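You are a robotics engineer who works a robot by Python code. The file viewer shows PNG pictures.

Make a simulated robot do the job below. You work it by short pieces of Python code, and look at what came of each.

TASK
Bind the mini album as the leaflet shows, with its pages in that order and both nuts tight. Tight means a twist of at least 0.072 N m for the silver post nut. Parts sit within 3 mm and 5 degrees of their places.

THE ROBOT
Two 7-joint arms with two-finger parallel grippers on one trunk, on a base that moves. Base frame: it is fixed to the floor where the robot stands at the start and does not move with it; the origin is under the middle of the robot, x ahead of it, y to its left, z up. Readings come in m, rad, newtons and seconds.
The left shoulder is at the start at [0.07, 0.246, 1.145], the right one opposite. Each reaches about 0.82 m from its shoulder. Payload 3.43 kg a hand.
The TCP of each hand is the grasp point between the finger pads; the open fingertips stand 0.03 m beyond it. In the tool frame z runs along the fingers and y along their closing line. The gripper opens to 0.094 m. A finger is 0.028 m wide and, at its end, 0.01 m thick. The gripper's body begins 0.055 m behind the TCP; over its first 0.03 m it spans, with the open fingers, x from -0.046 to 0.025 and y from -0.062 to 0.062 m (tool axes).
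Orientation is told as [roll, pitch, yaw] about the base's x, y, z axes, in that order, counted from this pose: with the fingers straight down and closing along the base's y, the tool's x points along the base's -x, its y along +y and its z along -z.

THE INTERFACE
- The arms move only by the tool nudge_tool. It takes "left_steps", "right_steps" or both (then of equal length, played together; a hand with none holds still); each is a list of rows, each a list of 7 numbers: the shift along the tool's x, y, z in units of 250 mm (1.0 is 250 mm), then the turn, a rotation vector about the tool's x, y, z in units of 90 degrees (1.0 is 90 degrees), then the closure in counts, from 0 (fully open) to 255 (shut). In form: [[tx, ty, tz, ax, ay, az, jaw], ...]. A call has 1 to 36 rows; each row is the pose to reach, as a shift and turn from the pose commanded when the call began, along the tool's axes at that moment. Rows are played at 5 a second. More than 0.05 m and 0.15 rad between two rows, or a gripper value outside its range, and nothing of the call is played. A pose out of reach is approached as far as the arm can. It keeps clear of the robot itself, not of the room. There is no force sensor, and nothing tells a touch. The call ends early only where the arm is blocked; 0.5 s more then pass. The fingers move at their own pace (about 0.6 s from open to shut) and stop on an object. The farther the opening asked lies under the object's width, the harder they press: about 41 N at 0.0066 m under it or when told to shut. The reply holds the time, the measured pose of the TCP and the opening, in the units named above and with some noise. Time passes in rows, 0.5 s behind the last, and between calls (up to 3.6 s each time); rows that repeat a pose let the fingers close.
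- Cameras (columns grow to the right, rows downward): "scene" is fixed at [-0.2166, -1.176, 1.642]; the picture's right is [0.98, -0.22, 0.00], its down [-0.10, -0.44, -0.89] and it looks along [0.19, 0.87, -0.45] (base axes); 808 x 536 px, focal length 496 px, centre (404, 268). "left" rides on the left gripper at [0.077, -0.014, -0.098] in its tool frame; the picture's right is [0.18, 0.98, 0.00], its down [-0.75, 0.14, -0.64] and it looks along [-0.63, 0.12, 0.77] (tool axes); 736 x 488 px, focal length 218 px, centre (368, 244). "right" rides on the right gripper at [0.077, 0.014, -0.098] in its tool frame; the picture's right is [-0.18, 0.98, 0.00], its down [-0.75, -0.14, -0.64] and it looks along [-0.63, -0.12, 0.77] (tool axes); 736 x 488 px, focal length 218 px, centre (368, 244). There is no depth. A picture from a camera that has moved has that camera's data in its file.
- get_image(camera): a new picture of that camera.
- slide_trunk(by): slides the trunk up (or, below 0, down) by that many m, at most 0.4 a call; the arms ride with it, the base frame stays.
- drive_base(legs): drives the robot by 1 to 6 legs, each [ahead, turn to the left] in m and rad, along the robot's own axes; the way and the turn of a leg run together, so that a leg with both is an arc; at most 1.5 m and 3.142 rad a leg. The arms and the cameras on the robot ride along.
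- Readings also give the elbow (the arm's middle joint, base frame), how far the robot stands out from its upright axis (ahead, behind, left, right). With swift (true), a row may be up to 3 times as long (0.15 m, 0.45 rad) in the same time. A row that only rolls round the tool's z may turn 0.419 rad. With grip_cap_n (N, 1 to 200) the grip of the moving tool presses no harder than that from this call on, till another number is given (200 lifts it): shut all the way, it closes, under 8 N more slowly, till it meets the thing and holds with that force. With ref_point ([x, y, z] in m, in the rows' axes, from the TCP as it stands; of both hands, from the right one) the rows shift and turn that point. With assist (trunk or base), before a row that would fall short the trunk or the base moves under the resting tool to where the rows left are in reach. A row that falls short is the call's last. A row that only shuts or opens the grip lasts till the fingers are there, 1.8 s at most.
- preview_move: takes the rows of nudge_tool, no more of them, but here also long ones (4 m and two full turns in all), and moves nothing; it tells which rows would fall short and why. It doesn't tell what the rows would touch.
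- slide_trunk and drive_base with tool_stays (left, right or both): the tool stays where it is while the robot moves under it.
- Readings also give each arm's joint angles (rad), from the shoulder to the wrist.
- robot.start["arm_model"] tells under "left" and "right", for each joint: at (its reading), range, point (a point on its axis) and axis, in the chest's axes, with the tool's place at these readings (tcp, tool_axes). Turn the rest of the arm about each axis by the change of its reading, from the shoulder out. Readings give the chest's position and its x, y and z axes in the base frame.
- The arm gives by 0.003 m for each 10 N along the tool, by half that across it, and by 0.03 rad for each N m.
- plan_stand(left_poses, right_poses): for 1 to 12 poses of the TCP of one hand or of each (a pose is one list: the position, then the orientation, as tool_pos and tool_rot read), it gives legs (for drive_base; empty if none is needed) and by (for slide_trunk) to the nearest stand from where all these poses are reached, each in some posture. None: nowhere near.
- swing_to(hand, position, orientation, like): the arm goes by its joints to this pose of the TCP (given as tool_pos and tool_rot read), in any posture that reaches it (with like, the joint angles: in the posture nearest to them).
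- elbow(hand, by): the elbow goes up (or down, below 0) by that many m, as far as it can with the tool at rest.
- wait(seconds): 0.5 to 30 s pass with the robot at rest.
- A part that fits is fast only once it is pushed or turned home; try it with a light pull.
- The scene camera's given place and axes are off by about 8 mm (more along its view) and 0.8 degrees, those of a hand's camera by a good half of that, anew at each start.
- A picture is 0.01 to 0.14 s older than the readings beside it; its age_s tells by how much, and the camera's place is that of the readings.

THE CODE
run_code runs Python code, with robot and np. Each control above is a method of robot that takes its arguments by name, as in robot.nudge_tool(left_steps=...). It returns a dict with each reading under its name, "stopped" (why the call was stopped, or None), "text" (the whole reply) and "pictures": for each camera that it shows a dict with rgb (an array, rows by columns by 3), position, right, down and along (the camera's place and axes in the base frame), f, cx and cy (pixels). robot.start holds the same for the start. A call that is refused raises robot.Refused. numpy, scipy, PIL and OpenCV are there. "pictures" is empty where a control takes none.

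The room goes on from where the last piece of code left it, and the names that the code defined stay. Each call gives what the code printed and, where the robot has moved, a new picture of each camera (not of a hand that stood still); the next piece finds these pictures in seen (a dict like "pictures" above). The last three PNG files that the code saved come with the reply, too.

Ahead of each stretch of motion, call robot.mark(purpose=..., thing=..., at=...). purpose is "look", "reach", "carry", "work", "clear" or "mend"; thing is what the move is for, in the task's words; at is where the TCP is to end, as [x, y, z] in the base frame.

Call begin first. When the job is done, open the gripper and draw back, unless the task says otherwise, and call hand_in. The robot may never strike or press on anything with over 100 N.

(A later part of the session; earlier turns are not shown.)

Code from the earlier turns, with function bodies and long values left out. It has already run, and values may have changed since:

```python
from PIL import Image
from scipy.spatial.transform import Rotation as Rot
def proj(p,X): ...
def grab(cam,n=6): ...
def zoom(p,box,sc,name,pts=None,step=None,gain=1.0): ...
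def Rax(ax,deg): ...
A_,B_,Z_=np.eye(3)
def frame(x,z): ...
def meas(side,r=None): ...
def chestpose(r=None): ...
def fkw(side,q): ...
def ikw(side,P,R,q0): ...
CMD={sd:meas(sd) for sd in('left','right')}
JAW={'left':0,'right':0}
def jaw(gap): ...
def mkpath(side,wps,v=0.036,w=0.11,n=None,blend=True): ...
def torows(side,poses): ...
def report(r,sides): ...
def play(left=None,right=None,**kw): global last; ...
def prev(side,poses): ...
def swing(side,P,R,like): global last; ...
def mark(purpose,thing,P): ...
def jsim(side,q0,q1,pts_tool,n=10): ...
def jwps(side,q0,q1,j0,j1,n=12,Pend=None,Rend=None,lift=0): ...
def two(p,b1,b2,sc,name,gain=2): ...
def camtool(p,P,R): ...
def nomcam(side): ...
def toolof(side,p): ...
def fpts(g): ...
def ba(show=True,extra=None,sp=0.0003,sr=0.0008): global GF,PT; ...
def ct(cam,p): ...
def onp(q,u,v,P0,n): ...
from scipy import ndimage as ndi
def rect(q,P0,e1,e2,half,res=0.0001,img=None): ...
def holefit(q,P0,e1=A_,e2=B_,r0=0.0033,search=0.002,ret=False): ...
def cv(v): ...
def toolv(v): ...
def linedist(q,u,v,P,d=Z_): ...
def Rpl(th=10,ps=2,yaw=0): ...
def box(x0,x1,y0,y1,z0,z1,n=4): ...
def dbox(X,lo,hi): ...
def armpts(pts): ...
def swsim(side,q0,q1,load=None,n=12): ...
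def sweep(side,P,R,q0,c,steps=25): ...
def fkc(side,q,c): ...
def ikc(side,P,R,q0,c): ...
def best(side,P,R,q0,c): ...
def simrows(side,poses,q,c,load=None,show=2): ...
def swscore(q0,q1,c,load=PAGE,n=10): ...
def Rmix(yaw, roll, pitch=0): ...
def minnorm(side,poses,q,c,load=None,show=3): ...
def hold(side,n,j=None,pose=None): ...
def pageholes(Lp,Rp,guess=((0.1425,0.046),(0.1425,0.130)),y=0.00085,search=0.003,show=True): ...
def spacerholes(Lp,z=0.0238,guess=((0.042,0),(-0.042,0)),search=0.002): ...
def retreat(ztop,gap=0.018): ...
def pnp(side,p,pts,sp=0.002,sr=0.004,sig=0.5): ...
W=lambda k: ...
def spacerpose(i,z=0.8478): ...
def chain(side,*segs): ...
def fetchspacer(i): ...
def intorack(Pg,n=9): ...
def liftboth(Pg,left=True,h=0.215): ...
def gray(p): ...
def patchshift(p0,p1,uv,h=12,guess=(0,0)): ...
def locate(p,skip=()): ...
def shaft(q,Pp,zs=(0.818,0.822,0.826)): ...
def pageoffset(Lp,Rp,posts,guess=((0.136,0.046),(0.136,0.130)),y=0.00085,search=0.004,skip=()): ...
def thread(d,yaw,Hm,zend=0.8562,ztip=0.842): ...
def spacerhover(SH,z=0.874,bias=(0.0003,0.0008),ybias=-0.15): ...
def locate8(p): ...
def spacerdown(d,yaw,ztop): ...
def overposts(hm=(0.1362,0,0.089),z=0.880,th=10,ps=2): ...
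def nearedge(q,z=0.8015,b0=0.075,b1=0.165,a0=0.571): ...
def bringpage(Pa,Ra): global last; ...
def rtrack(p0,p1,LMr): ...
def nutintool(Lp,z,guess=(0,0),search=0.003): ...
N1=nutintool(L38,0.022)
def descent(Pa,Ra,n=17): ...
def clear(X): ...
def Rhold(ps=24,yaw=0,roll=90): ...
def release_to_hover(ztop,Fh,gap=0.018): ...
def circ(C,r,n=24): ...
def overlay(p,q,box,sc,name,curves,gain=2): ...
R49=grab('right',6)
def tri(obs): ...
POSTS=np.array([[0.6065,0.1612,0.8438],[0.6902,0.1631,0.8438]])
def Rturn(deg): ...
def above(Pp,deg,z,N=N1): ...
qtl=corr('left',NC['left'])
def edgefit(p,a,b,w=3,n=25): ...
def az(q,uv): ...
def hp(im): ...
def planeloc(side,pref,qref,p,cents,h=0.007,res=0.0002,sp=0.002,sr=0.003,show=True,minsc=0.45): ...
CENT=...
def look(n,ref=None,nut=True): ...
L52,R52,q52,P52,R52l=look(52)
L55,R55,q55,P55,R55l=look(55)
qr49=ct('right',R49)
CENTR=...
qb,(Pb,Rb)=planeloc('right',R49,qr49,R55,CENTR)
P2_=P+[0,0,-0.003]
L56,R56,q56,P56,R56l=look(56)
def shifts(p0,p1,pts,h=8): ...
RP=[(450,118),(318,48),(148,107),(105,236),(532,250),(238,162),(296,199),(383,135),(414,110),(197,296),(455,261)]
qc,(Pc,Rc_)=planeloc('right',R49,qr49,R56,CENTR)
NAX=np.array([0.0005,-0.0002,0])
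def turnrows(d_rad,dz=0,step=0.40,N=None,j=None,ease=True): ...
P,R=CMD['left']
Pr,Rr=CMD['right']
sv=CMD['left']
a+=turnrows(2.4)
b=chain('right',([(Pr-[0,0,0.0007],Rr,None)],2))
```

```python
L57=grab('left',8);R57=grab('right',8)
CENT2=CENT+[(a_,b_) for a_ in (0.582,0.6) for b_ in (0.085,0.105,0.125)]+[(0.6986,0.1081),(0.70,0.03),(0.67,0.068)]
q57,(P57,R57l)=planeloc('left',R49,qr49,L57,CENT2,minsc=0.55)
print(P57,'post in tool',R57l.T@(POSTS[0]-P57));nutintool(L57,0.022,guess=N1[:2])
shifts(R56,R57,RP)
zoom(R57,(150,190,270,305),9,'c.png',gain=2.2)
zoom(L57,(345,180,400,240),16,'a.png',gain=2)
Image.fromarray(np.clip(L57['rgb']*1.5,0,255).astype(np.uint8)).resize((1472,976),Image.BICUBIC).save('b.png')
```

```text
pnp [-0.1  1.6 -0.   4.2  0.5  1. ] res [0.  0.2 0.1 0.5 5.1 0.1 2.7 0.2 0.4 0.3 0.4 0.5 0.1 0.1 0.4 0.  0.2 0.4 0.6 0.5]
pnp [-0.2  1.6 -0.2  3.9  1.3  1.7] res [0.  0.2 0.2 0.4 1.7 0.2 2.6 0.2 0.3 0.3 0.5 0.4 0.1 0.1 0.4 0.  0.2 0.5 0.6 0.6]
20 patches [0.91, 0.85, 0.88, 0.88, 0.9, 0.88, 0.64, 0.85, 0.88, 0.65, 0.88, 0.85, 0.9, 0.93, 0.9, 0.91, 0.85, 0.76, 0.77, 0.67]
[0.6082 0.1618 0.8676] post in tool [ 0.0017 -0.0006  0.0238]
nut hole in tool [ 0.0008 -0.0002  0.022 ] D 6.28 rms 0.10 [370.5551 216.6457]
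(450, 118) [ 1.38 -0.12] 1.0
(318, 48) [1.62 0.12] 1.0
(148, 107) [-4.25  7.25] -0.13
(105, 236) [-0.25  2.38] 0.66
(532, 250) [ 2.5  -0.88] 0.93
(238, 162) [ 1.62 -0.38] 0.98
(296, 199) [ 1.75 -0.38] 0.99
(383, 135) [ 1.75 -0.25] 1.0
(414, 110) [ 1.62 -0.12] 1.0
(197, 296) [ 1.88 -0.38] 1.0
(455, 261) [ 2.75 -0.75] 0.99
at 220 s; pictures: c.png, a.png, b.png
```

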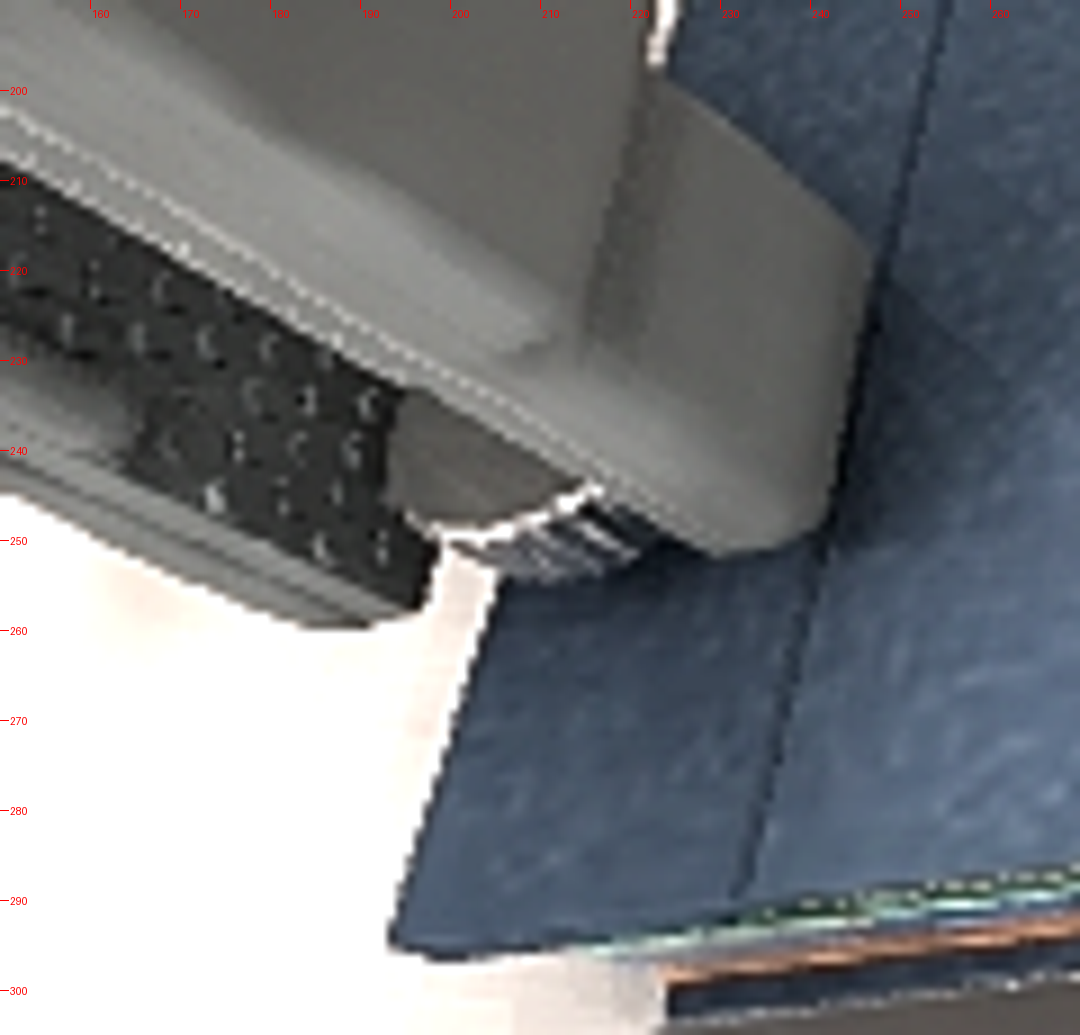

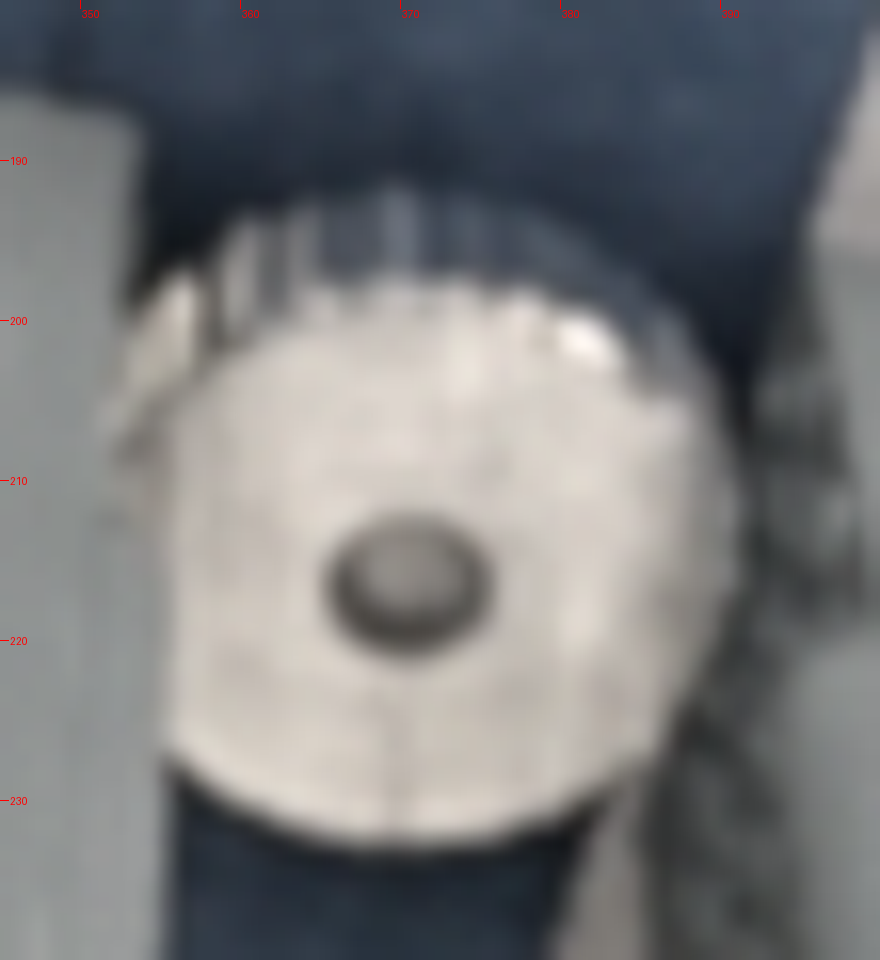

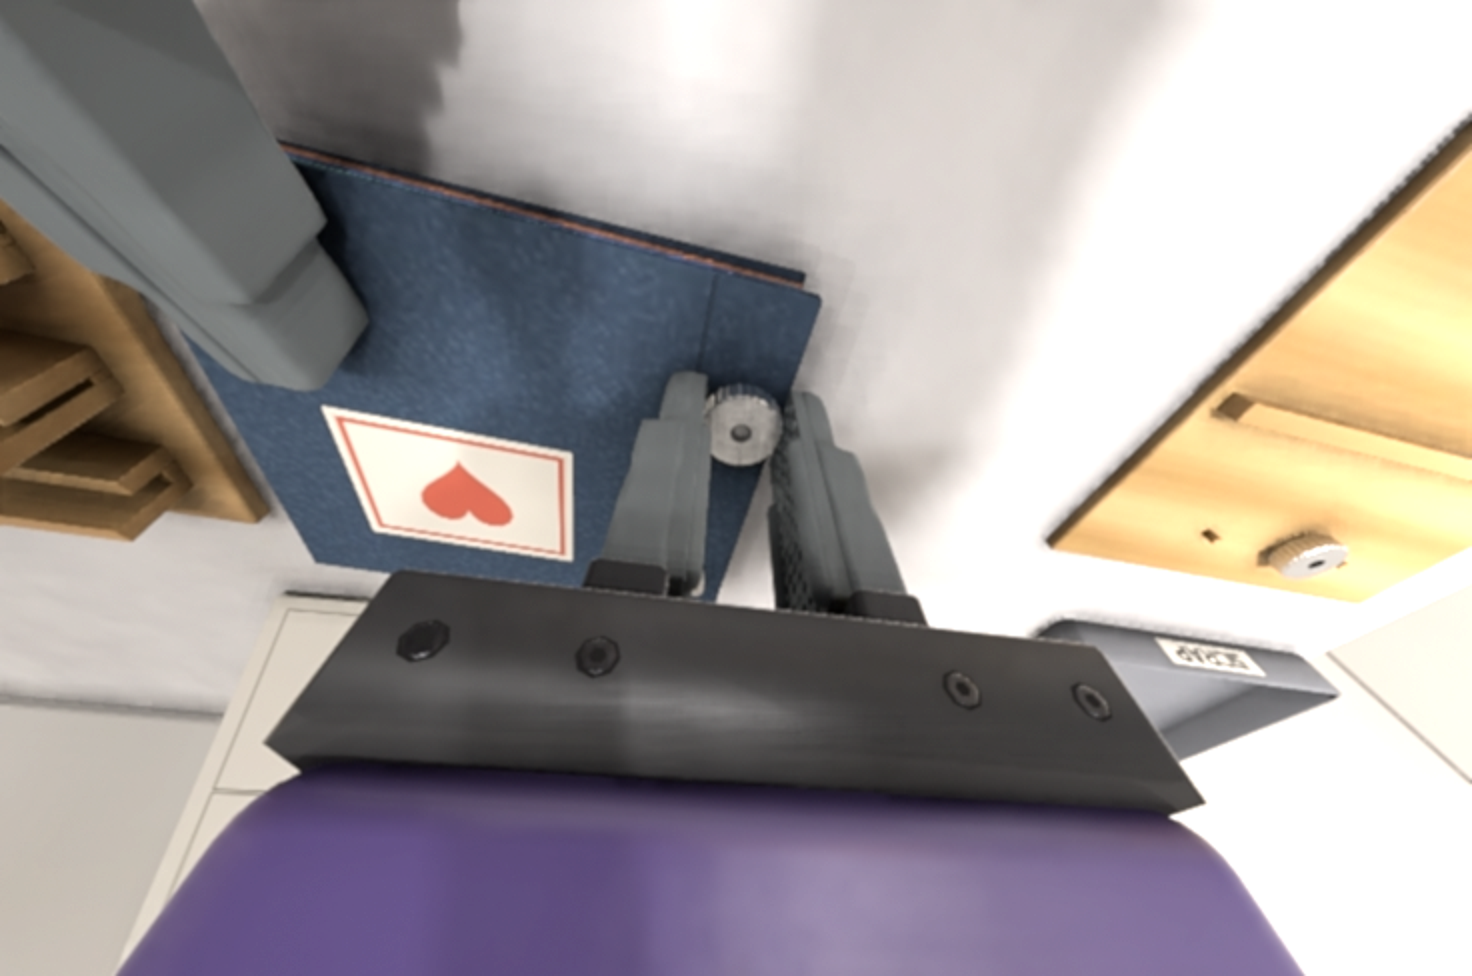

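```python
a=turnrows(4.2)
mark('work','silver post nut',a[-1][0])
r=play(left=a)
L58=grab('left',8);R58=grab('right',8)
q58,(P58,R58l)=planeloc('left',R49,qr49,L58,CENT2,minsc=0.55)
print(P58,'post in tool',R58l.T@(POSTS[0]-P58));nutintool(L58,0.022,guess=N1[:2])
shifts(R57,R58,RP)
zoom(R58,(150,190,270,305),9,'c.png',gain=2.2)
zoom(L58,(345,180,400,240),16,'a.png',gain=2)
Image.fromarray(np.clip(L58['rgb']*1.5,0,255).astype(np.uint8)).resize((1472,976),Image.BICUBIC).save('b.png')
```

```text
["left joints allow a turn about the tool's z of: [0.349, -6.283]"]
left P [0.6085 0.1629 0.8672] dP mm [ 1.8 -0.5  0.5] dR mrad [-2. -1.  2.] gap 0.0237 q [ 1.77  0.66  1.1   1.82 -1.09 -1.42 -2.62] elbow [0.446 0.43  1.173]
t 223.2 chest [0.1258 0.0371 1.1403]
pnp [ 0.8  0.3  0.9  0.4  7.8 -2.4] res [0.1 0.2 0.3 0.1 0.1 0.4 0.  0.3 1.2 0.3 0.1 0.6 0.2 0.6 0.3 0.6 0.5 0.5 0.3 0.2 0.3 0.5 0.1 0.2]
pnp [ 0.9  0.3  0.9  0.5  7.3 -2.5] res [0.2 0.2 0.2 0.1 0.1 0.4 0.  0.3 0.8 0.3 0.1 0.6 0.2 0.6 0.3 0.6 0.5 0.4 0.4 0.2 0.3 0.5 0.2 0.2]
24 patches [0.93, 0.86, 0.9, 0.94, 0.8, 0.9, 0.94, 0.89, 0.93, 0.93, 0.9, 0.93, 0.89, 0.93, 0.9, 0.9, 0.81, 0.89, 0.86, 0.9, 0.89, 0.92, 0.93, 0.86]
[0.6064 0.1623 0.867 ] post in tool [0.0009 0.0005 0.0232]
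nut hole in tool [0.0011 0.0004 0.022 ] D 5.21 rms 0.32 [371.603  216.4608]
(450, 118) [-0.12  0.12] 1.0
(318, 48) [-0.12  0.12] 1.0
(148, 107) [ 5.5 -8. ] 0.35
(105, 236) [-1.38  4.62] 0.85
(532, 250) [-0.25  0.25] 0.99
(238, 162) [-0.12 -0.12] 0.99
(296, 199) [-0.38 -0.12] 1.0
(383, 135) [-0.25  0.  ] 1.0
(414, 110) [-0.12  0.12] 1.0
(197, 296) [-0.5  -0.38] 1.0
(455, 261) [-0.75  0.12] 1.0
at 223 s; pictures: scene, left, c.png, a.png, b.png
```

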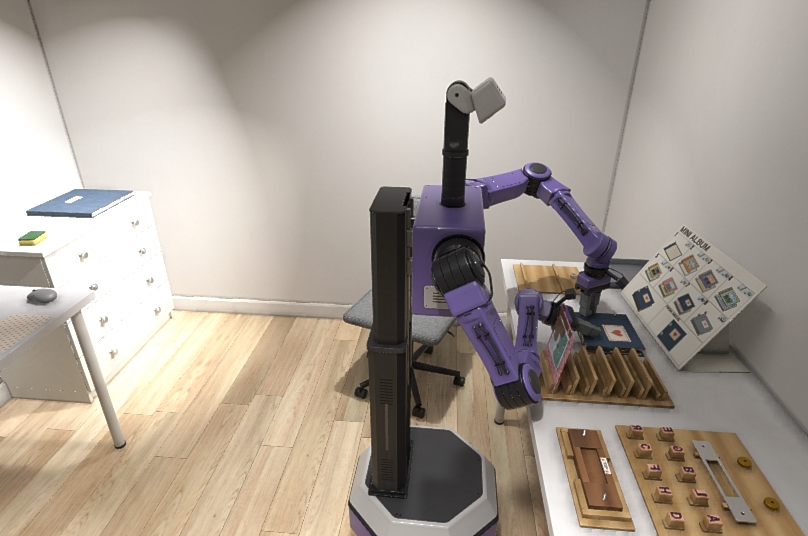

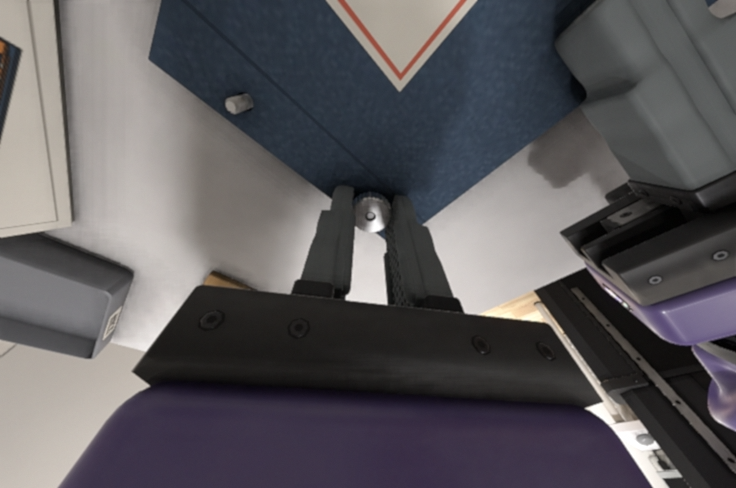

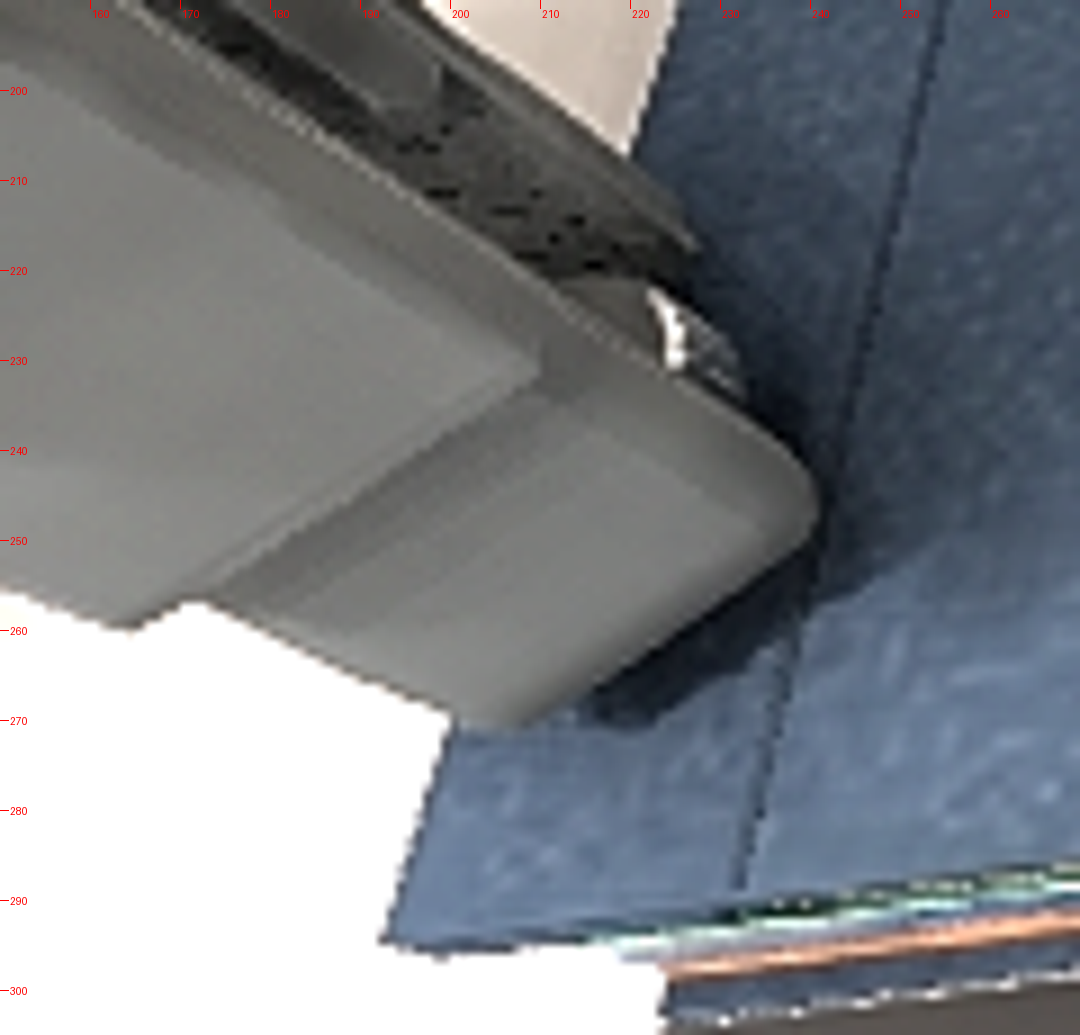

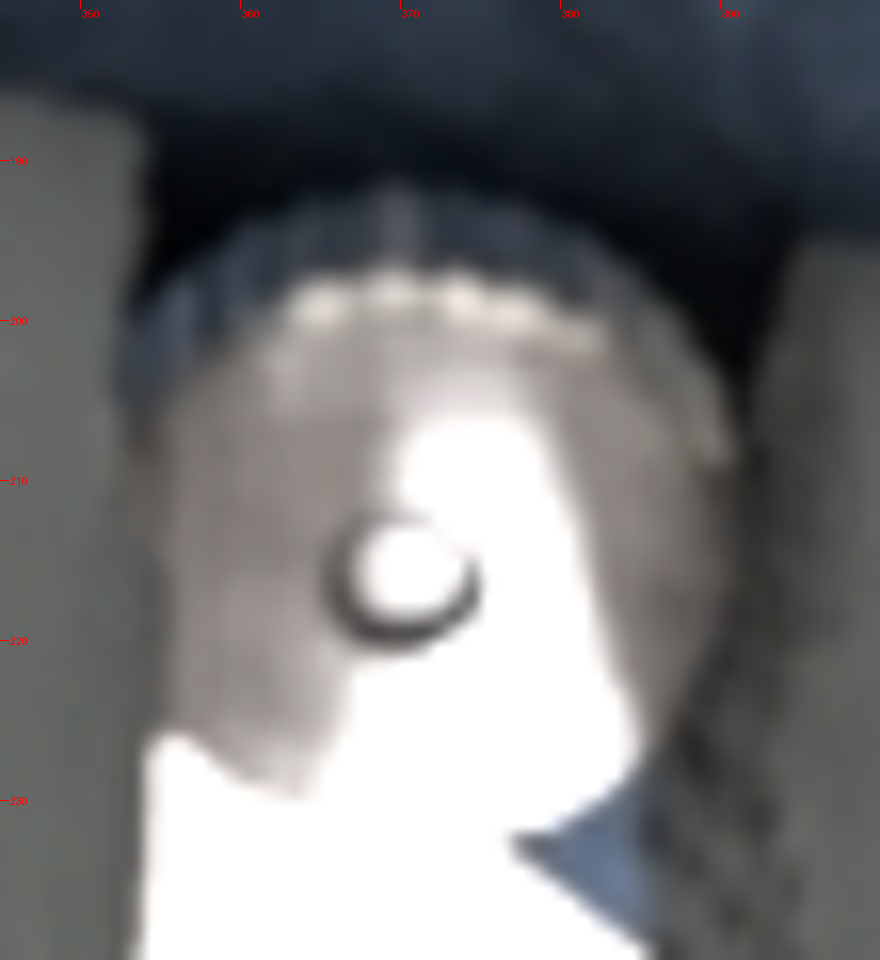

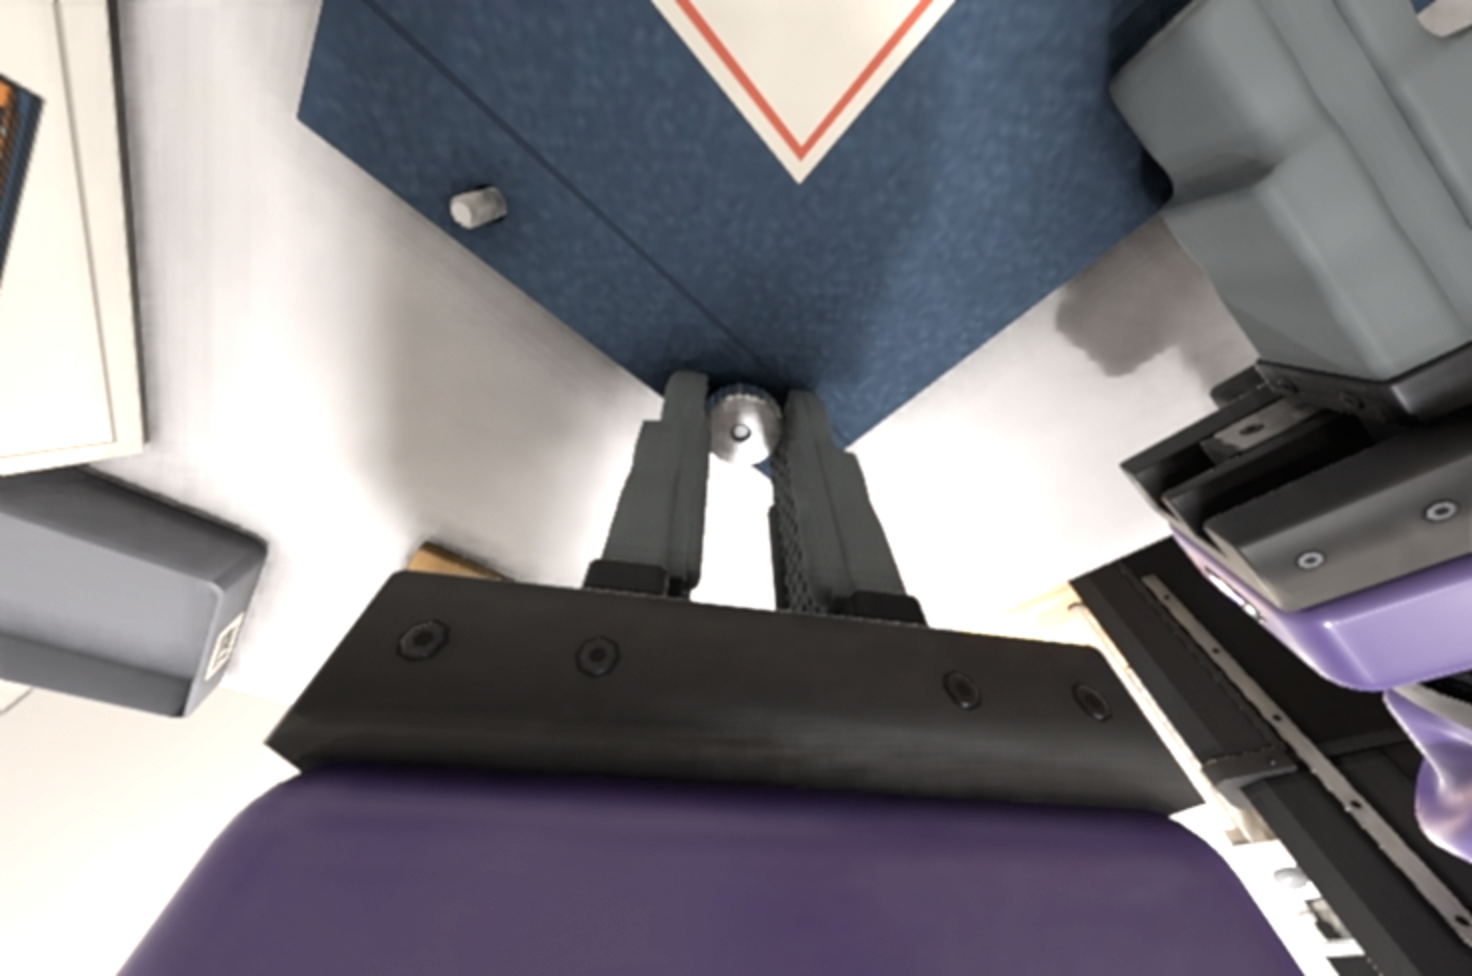

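```python
def rewind(d_rad,dz=0,gap=0.034):
    sv=(CMD['left'],JAW['left'])
    a=hold('left',1,jaw(gap));JAW['left']=jaw(gap)
    a+=turnrows(-d_rad,dz=dz,step=0.41);CMD['left']=a[-1][:2]
    a+=hold('left',1);a+=hold('left',1,255)
    CMD['left'],JAW['left']=sv;return a
a=rewind(6.2)
mark('work','silver post nut',a[-1][0])
r=play(left=a,grip_cap_n=10)
L59=grab('left',8);R59=grab('right',8)
q59,(P59,R59l)=planeloc('left',R49,qr49,L59,CENT2,minsc=0.55)
print(P59,'post in tool',R59l.T@(POSTS[0]-P59));nutintool(L59,0.021,guess=N1[:2])
shifts(R58,R59,RP)
zoom(R59,(150,190,270,305),9,'c.png',gain=2.2)
zoom(L59,(345,180,400,240),16,'a.png',gain=2)
```

```text
["left joints allow a turn about the tool's z of: [6.283, -0.524]"]
left P [0.6081 0.1627 0.8669] dP mm [ 1.4 -0.8  0.2] dR mrad [2. 2. 6.] gap 0.0238 q [ 2.39 -0.21  0.18  1.81  0.21 -0.64  2.46] elbow [0.412 0.216 1.326]
t 228.7 chest [0.1258 0.0371 1.1402]
pnp [ 2.1 -0.1  0.8  0.2  2.5  2.4] res [0.2 0.2 0.3 0.1 0.3 0.4 0.1 0.3 0.4 0.3 0.4 0.4 0.1 0.3 0.4 0.3 0.6 0.7 0.7 0.4 0.1 0.4 0.6 0.2 0.2]
pnp [ 2.2 -0.1  0.8  0.2  2.2  2.2] res [0.2 0.2 0.2 0.1 0.3 0.4 0.  0.2 0.2 0.2 0.3 0.4 0.1 0.3 0.4 0.3 0.6 0.7 0.7 0.4 0.1 0.4 0.6 0.2 0.2]
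25 patches [0.93, 0.87, 0.91, 0.94, 0.81, 0.9, 0.94, 0.9, 0.93, 0.93, 0.9, 0.93, 0.9, 0.93, 0.88, 0.91, 0.9, 0.81, 0.87, 0.85, 0.9, 0.89, 0.92, 0.93, 0.87]
[0.6066 0.1623 0.8666] post in tool [0.0009 0.0005 0.0228]
nut hole in tool [ 0.0008 -0.0002  0.021 ] D 5.25 rms 0.40 [370.5215 217.6451]
(450, 118) [0. 0.] 1.0
(318, 48) [0. 0.] 1.0
(148, 107) [0. 0.] 1.0
(105, 236) [-3.12  3.62] 0.72
(532, 250) [-0.25  0.  ] 0.99
(238, 162) [-0.25  0.25] 0.98
(296, 199) [0.   0.38] 1.0
(383, 135) [0.   0.12] 1.0
(414, 110) [-0.12  0.12] 1.0
(197, 296) [0.12 0.75] 1.0
(455, 261) [0.38 0.12] 0.99
at 229 s; pictures: scene, left, c.png, a.png
```

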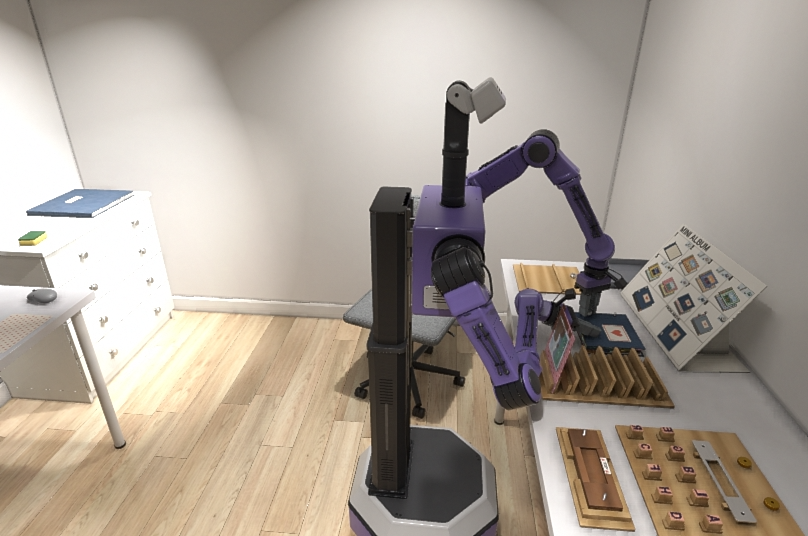

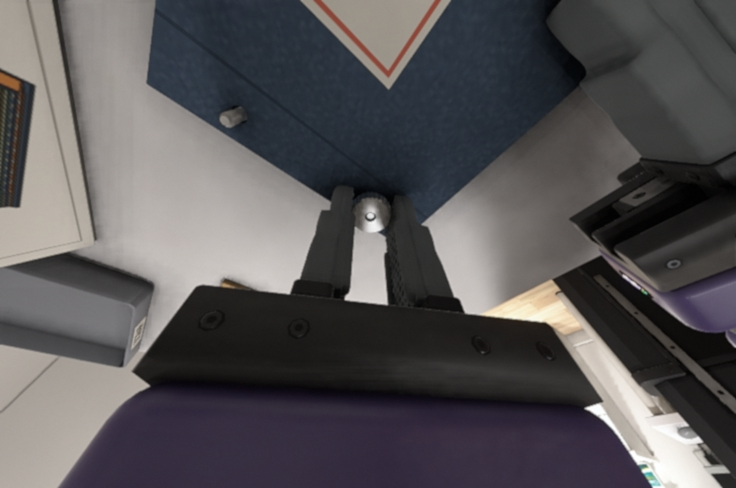

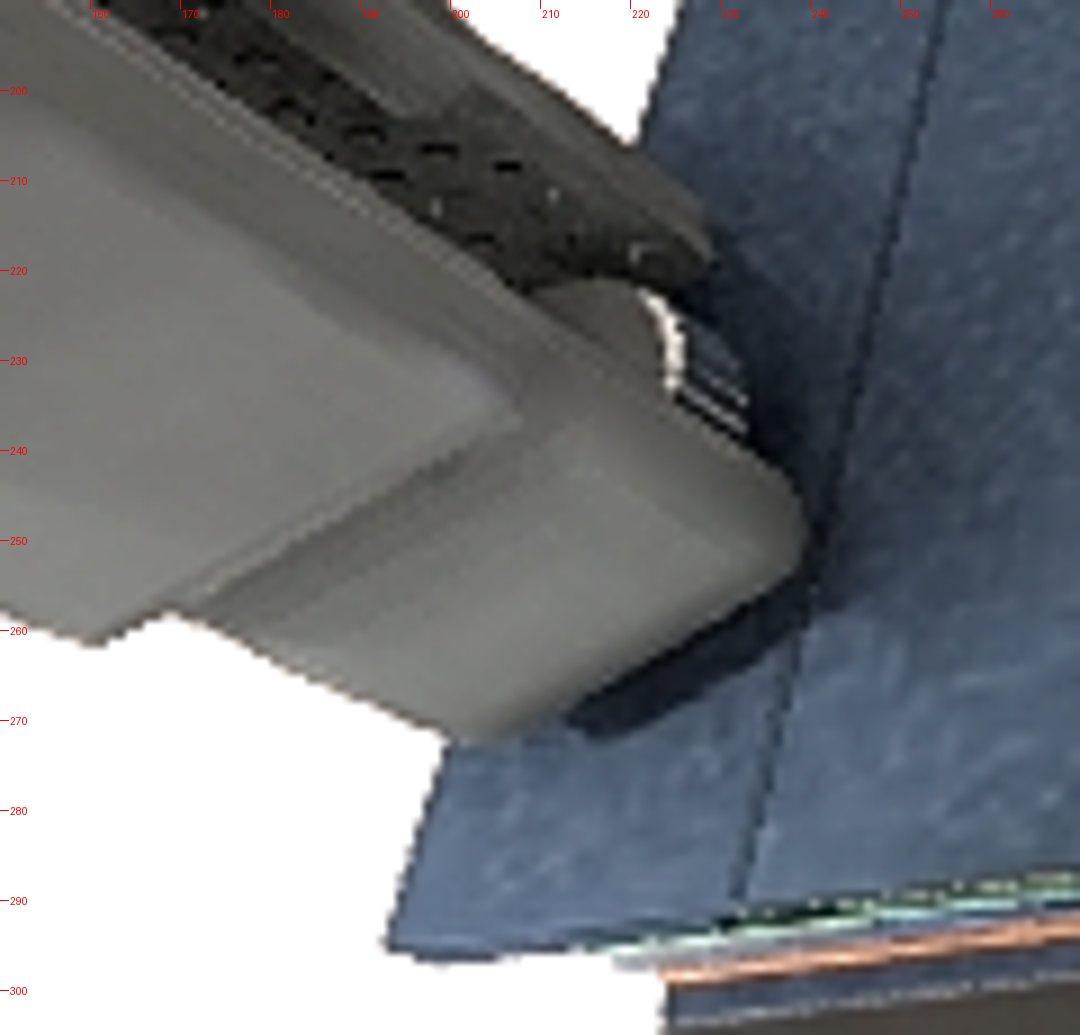

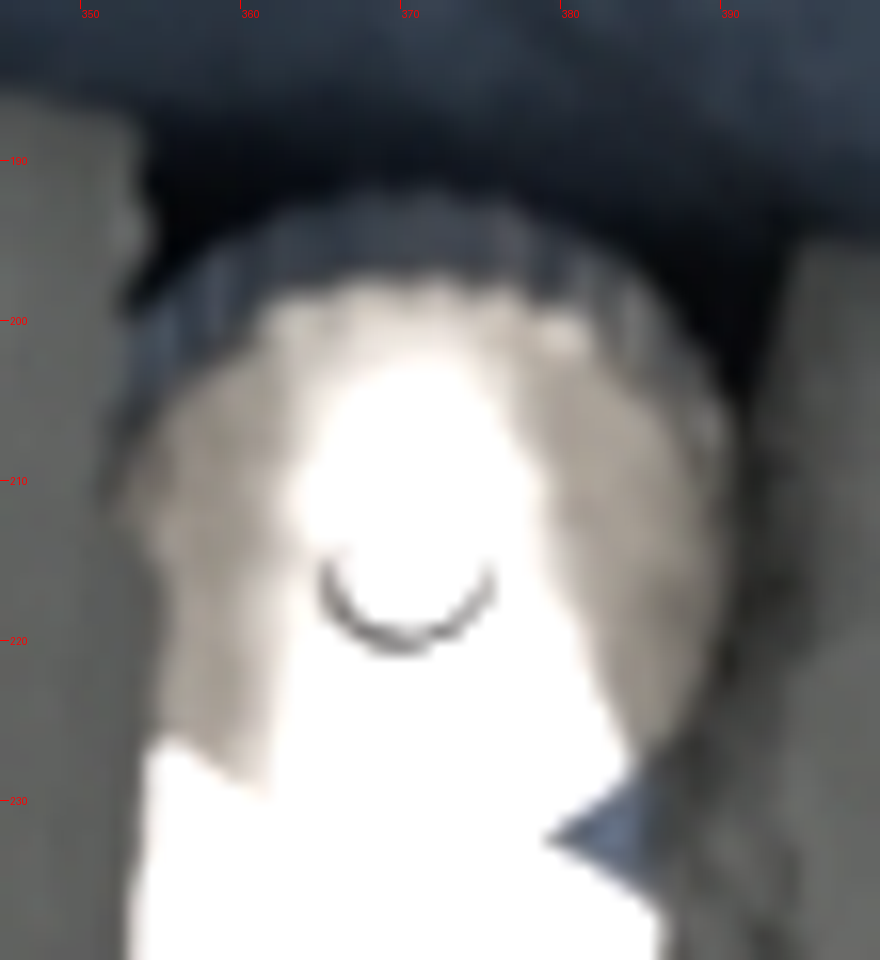

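```python
def check(Rprev,z=0.0216,ref=None):
    L=grab('left',10);R_=grab('right',8)
    q,(P,R)=planeloc('left',R49,qr49,L,CENT2,minsc=0.55,show=False)
    print('tool',P,'yaw lag mrad %.1f'%(Rot.from_matrix(R@CMD['left'][1].T).as_rotvec()[2]*1000),'cmd z',CMD['left'][0][2])
    print('read dR',np.round(Rot.from_matrix(toolof('left',L)[1]@CMD['left'][1].T).as_rotvec()*1000,1))
    shifts(Rprev,R_,[(450,118),(318,48),(238,162),(296,199),(414,110),(197,296),(455,261),(226,301)])
    return L,R_,q,P,R
a=turnrows(2.0,dz=0.0003)
mark('work','silver post nut',a[-1][0])
r=play(left=a)
L60,R60,q60,P60,R60l=check(R59)
def side(ps,box,sc,name,gain=1.6):
    ims=[]
    for p in ps:
        zoom(p,box,sc,'t1.png',gain=gain);ims.append(Image.open('t1.png').copy())
    im=Image.new('RGB',(sum(i.width+4 for i in ims),ims[0].height));x=0
    for i in ims: im.paste(i,(x,0));x+=i.width+4
    im.save(name);import os;os.remove('t1.png')
side([L57,L60],(347,185,395,238),14,'a.png')
side([R57,R60],(180,215,250,275),10,'b.png',gain=2.2)
```

```text
["left joints allow a turn about the tool's z of: [4.712, -2.443]"]
left P [0.6082 0.1631 0.8649] dP mm [ 0.5 -0.2 -1.5] dR mrad [ 3. -5.  3.] gap 0.024 q [ 2.25  0.18  0.45  1.81 -0.58 -0.79  1.09] elbow [0.438 0.313 1.303]
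t 230.4 chest [0.1258 0.0356 1.1408]
pnp [-2.2  2.5  0.1  5.5  9.5 -7.8] res [0.  0.1 0.1 0.5 4.4 0.4 0.3 0.4 0.3 0.5 0.2 0.1 0.3 0.  0.1 0.3 0.4 0.2]
pnp [-2.6  2.4 -0.1  3.8 11.6 -6.5] res [0.1 0.2 0.1 0.3 0.1 2.3 0.4 0.3 0.4 0.2 0.7 0.3 0.4 0.1 0.1 0.3 0.1 0.2 0.5 0.3 0.4]
tool [0.6081 0.1619 0.8666] yaw lag mrad 14.9 cmd z 0.8664000000000002
read dR [ 2.8 -2.3  2.4]
(450, 118) [ 0.   -0.25] 1.0
(318, 48) [ 0.   -0.25] 1.0
(238, 162) [ 0.12 -0.25] 0.98
(296, 199) [ 0.   -0.38] 1.0
(414, 110) [-0.12 -0.25] 1.0
(197, 296) [ 0.   -0.75] 1.0
(455, 261) [-0.38 -0.5 ] 0.99
(226, 301) [ 0.   -0.38] 0.92
at 230 s; pictures: scene, left, a.png, b.png
```

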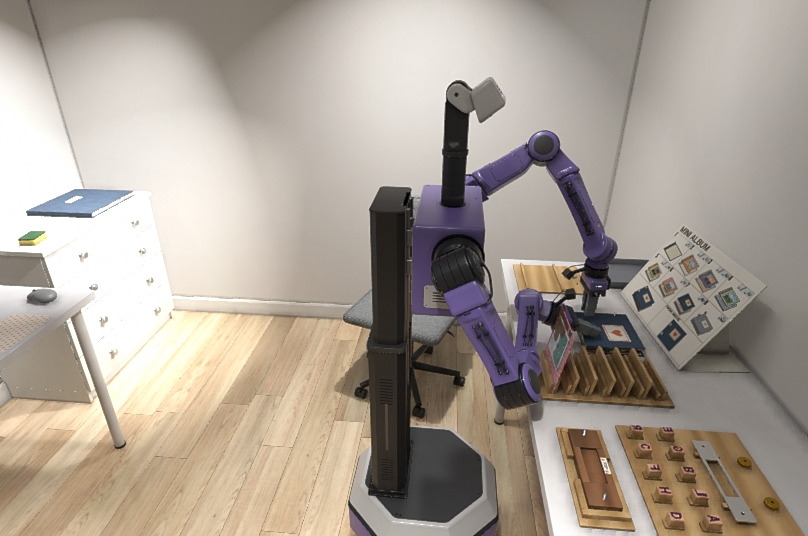

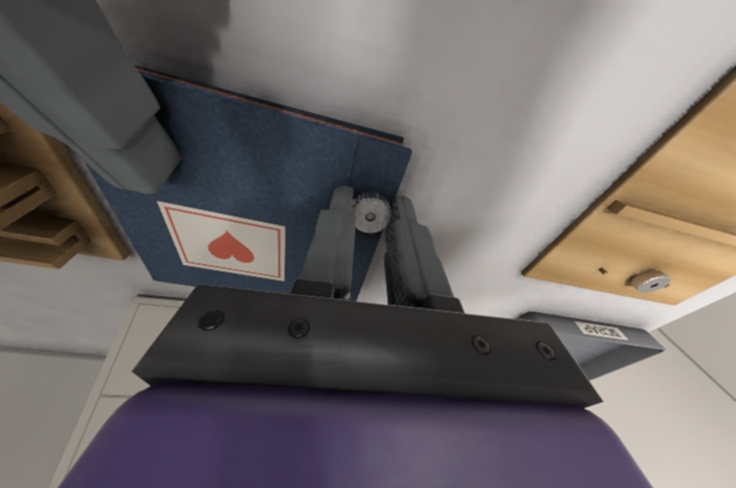

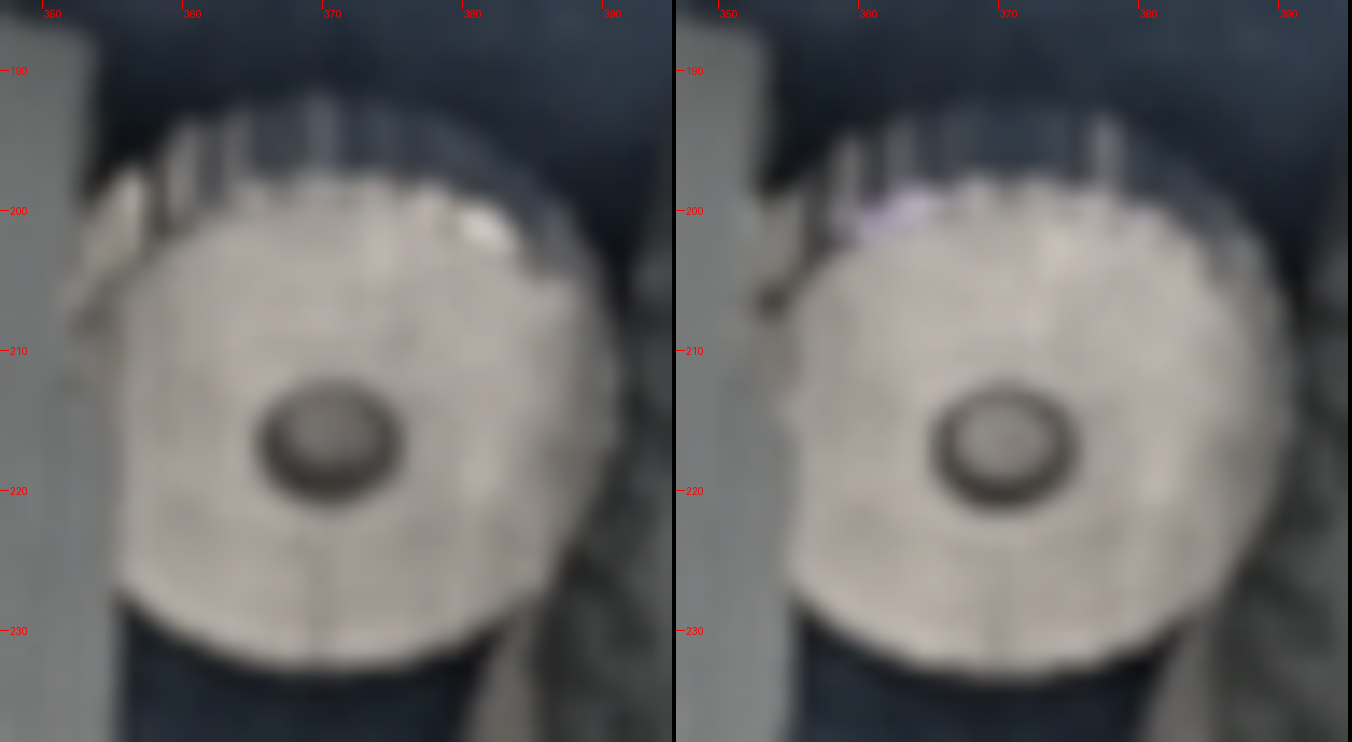

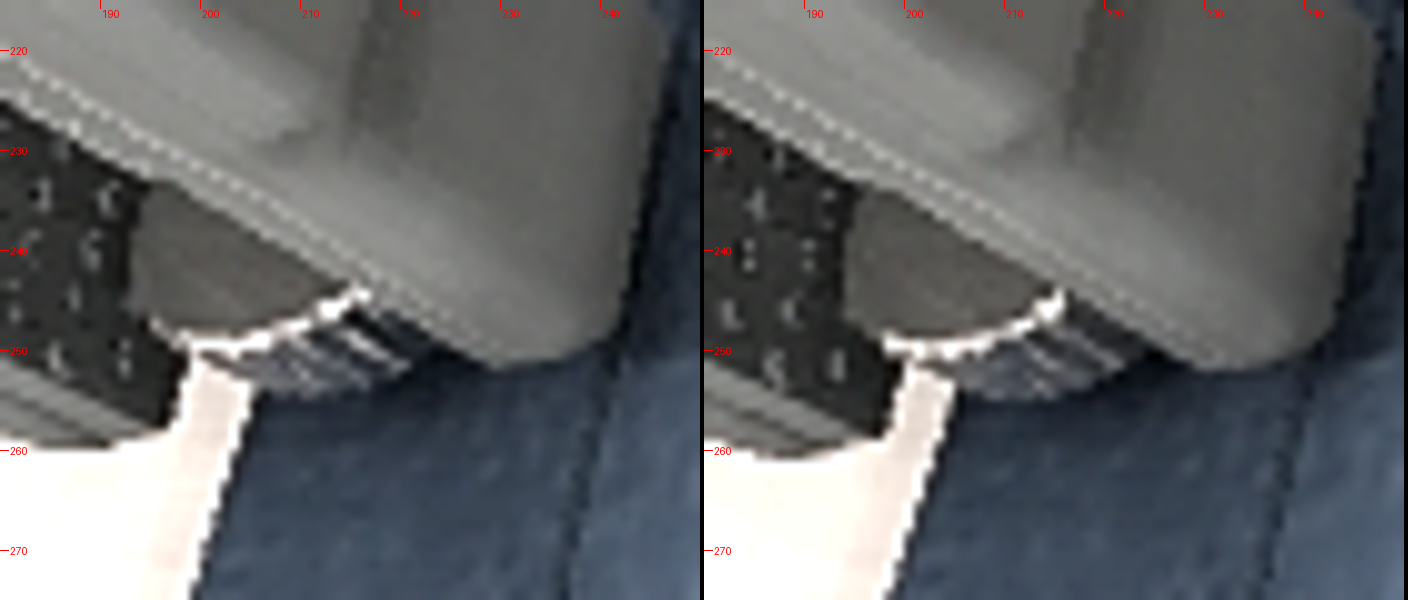

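```python
for nm,Rm,deg in (('57',R57l,2.49),('58',R58l,2.49-240.64),('59',R59l,2.49-240.64+355.23),('60',R60l,2.49)):
    print(nm,np.round(Rot.from_matrix(Rm@Rturn(deg).T).as_rotvec()*1000,1))
shifts(L57,L60,[(525,271),(654,277),(605,328),(612,204),(142,297),(131,259),(410,148),(162,203),(286,226)])
def knurl(Lp,z=0.0216,r=0.0118,N=None,span=50):
    N=N1 if N is None else N
    q=dict(qtl);q['rgb']=Lp['rgb'];th=np.radians(np.arange(-span,span+.1,0.5));out=[]
    for dz in(0.0003,0.003,0.005):
        X=np.stack([N[0]+r*np.cos(th),N[1]+r*np.sin(th),0*th+z+dz],1);uv=proj(q,X)-0.5
        g=ndi.map_coordinates(gray(Lp).astype(np.float32),[uv[:,1],uv[:,0]],order=3);g=np.log(np.maximum(g,1)+8);g=g-ndi.gaussian_filter1d(g,16);out.append(g)
    return th,np.array(out)
for nm,Lp in (('52',L52),('55',L55),('56',L56),('57',L57),('58',L58),('59',L59),('60',L60)):
    th,G=knurl(Lp);w=np.hanning(len(th));ns=np.arange(18,44)
    F=np.array([[np.sum(g*w*np.exp(-1j*n*th)) for n in ns] for g in G])
    k=np.abs(F[0]).argmax();print(nm,'best n',ns[k],'phase(n=28) deg of pitch',np.round(np.degrees(np.angle(F[:,list(ns).index(28)]))),np.round(np.abs(F[:,list(ns).index(28)]),1))
```

```text
57 [3.9 1.5 1.7]
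58 [-4.8 -1.6  7. ]
59 [-0.4  3.7  5.3]
60 [ 6.5  2.5 14.9]
(525, 271) [-1.88  2.25] 1.0
(654, 277) [-3.62  3.38] 0.98
(605, 328) [-3.75  2.25] 0.99
(612, 204) [-1.12  3.5 ] 0.98
(142, 297) [-4.75 -1.12] 0.99
(131, 259) [-4.12 -1.75] 0.99
(410, 148) [1.12 1.25] 1.0
(162, 203) [-3.5  -1.62] 1.0
(286, 226) [-1.25  0.12] 1.0
52 best n 31 phase(n=28) deg of pitch [ 89.  46. -17.] [1.1 4.  1.5]
55 best n 32 phase(n=28) deg of pitch [85. 48.  4.] [0.9 5.5 3.8]
56 best n 32 phase(n=28) deg of pitch [61. 52. 11.] [0.5 6.  2. ]
57 best n 33 phase(n=28) deg of pitch [89. 60. -8.] [1.1 4.6 2.8]
58 best n 32 phase(n=28) deg of pitch [58. 55. 11.] [1.1 5.9 2.4]
59 best n 21 phase(n=28) deg of pitch [-149.  177.  138.] [1.1 5.6 2.7]
60 best n 32 phase(n=28) deg of pitch [147. 119.  88.] [1.  5.3 1.9]
at 230 s; pictures: none, as the robot has not moved
```

```python
def phase(Lp,z=0.0216,n=32,N=None):
    th,G=knurl(Lp,z,N=N);w=np.hanning(len(th));F=np.array([np.sum(g*w*np.exp(-1j*n*th)) for g in G])
    return np.round(np.degrees(np.angle(F))),np.round(np.abs(F),1)
a=turnrows(0.68,dz=0.0001,step=0.25)
mark('work','silver post nut',a[-1][0])
r=play(left=a,grip_cap_n=14)
L61,R61,q61,P61,R61l=check(R60)
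print([phase(x) for x in (L58,L59,L60,L61)])
side([L60,L61],(347,185,395,238),14,'a.png')
side([R60,R61],(180,215,250,275),10,'b.png',gain=2.2)
```

```text
["left joints allow a turn about the tool's z of: [4.014, -3.142]"]
left P [0.6081 0.1629 0.8648] dP mm [ 0.5 -0.1 -1.5] dR mrad [ 1. -3. -2.] gap 0.0239 q [ 2.18  0.31  0.57  1.81 -0.75 -0.92  0.56] elbow [0.448 0.352 1.279]
t 231.6 chest [0.1264 0.037  1.1395]
pnp [ -1.1   1.3   2.2   3.3  -0.2 -10.8] res [0.1 0.4 0.2 1.4 0.3 0.2 0.2 0.1 0.1 0.1]
pnp [ -1.1   1.4   2.2   3.5  -0.2 -10.8] res [0.1 0.4 0.2 1.4 0.3 0.2 0.1 0.1 0.1 0.1]
tool [0.6082 0.1617 0.8659] yaw lag mrad 6.1 cmd z 0.8663000000000002
read dR [ 0.7 -2.8 -2. ]
(450, 118) [0.   0.12] 1.0
(318, 48) [-0.12  0.25] 1.0
(238, 162) [-0.25  0.12] 0.98
(296, 199) [-0.12  0.25] 0.99
(414, 110) [-0.12  0.25] 1.0
(197, 296) [-0.5   0.38] 0.99
(455, 261) [0.   0.62] 0.99
(226, 301) [-0.12  0.25] 0.95
[(array([100.,  59., -11.]), array([1.8, 3.2, 0.8])), (array([-133.,  159.,   85.]), array([1.3, 2.8, 1.5])), (array([170., 106.,  20.]), array([2.2, 2. , 1.7])), (array([155.,  95.,  65.]), array([1.7, 3.6, 3.6]))]
at 232 s; pictures: scene, left, a.png, b.png
```

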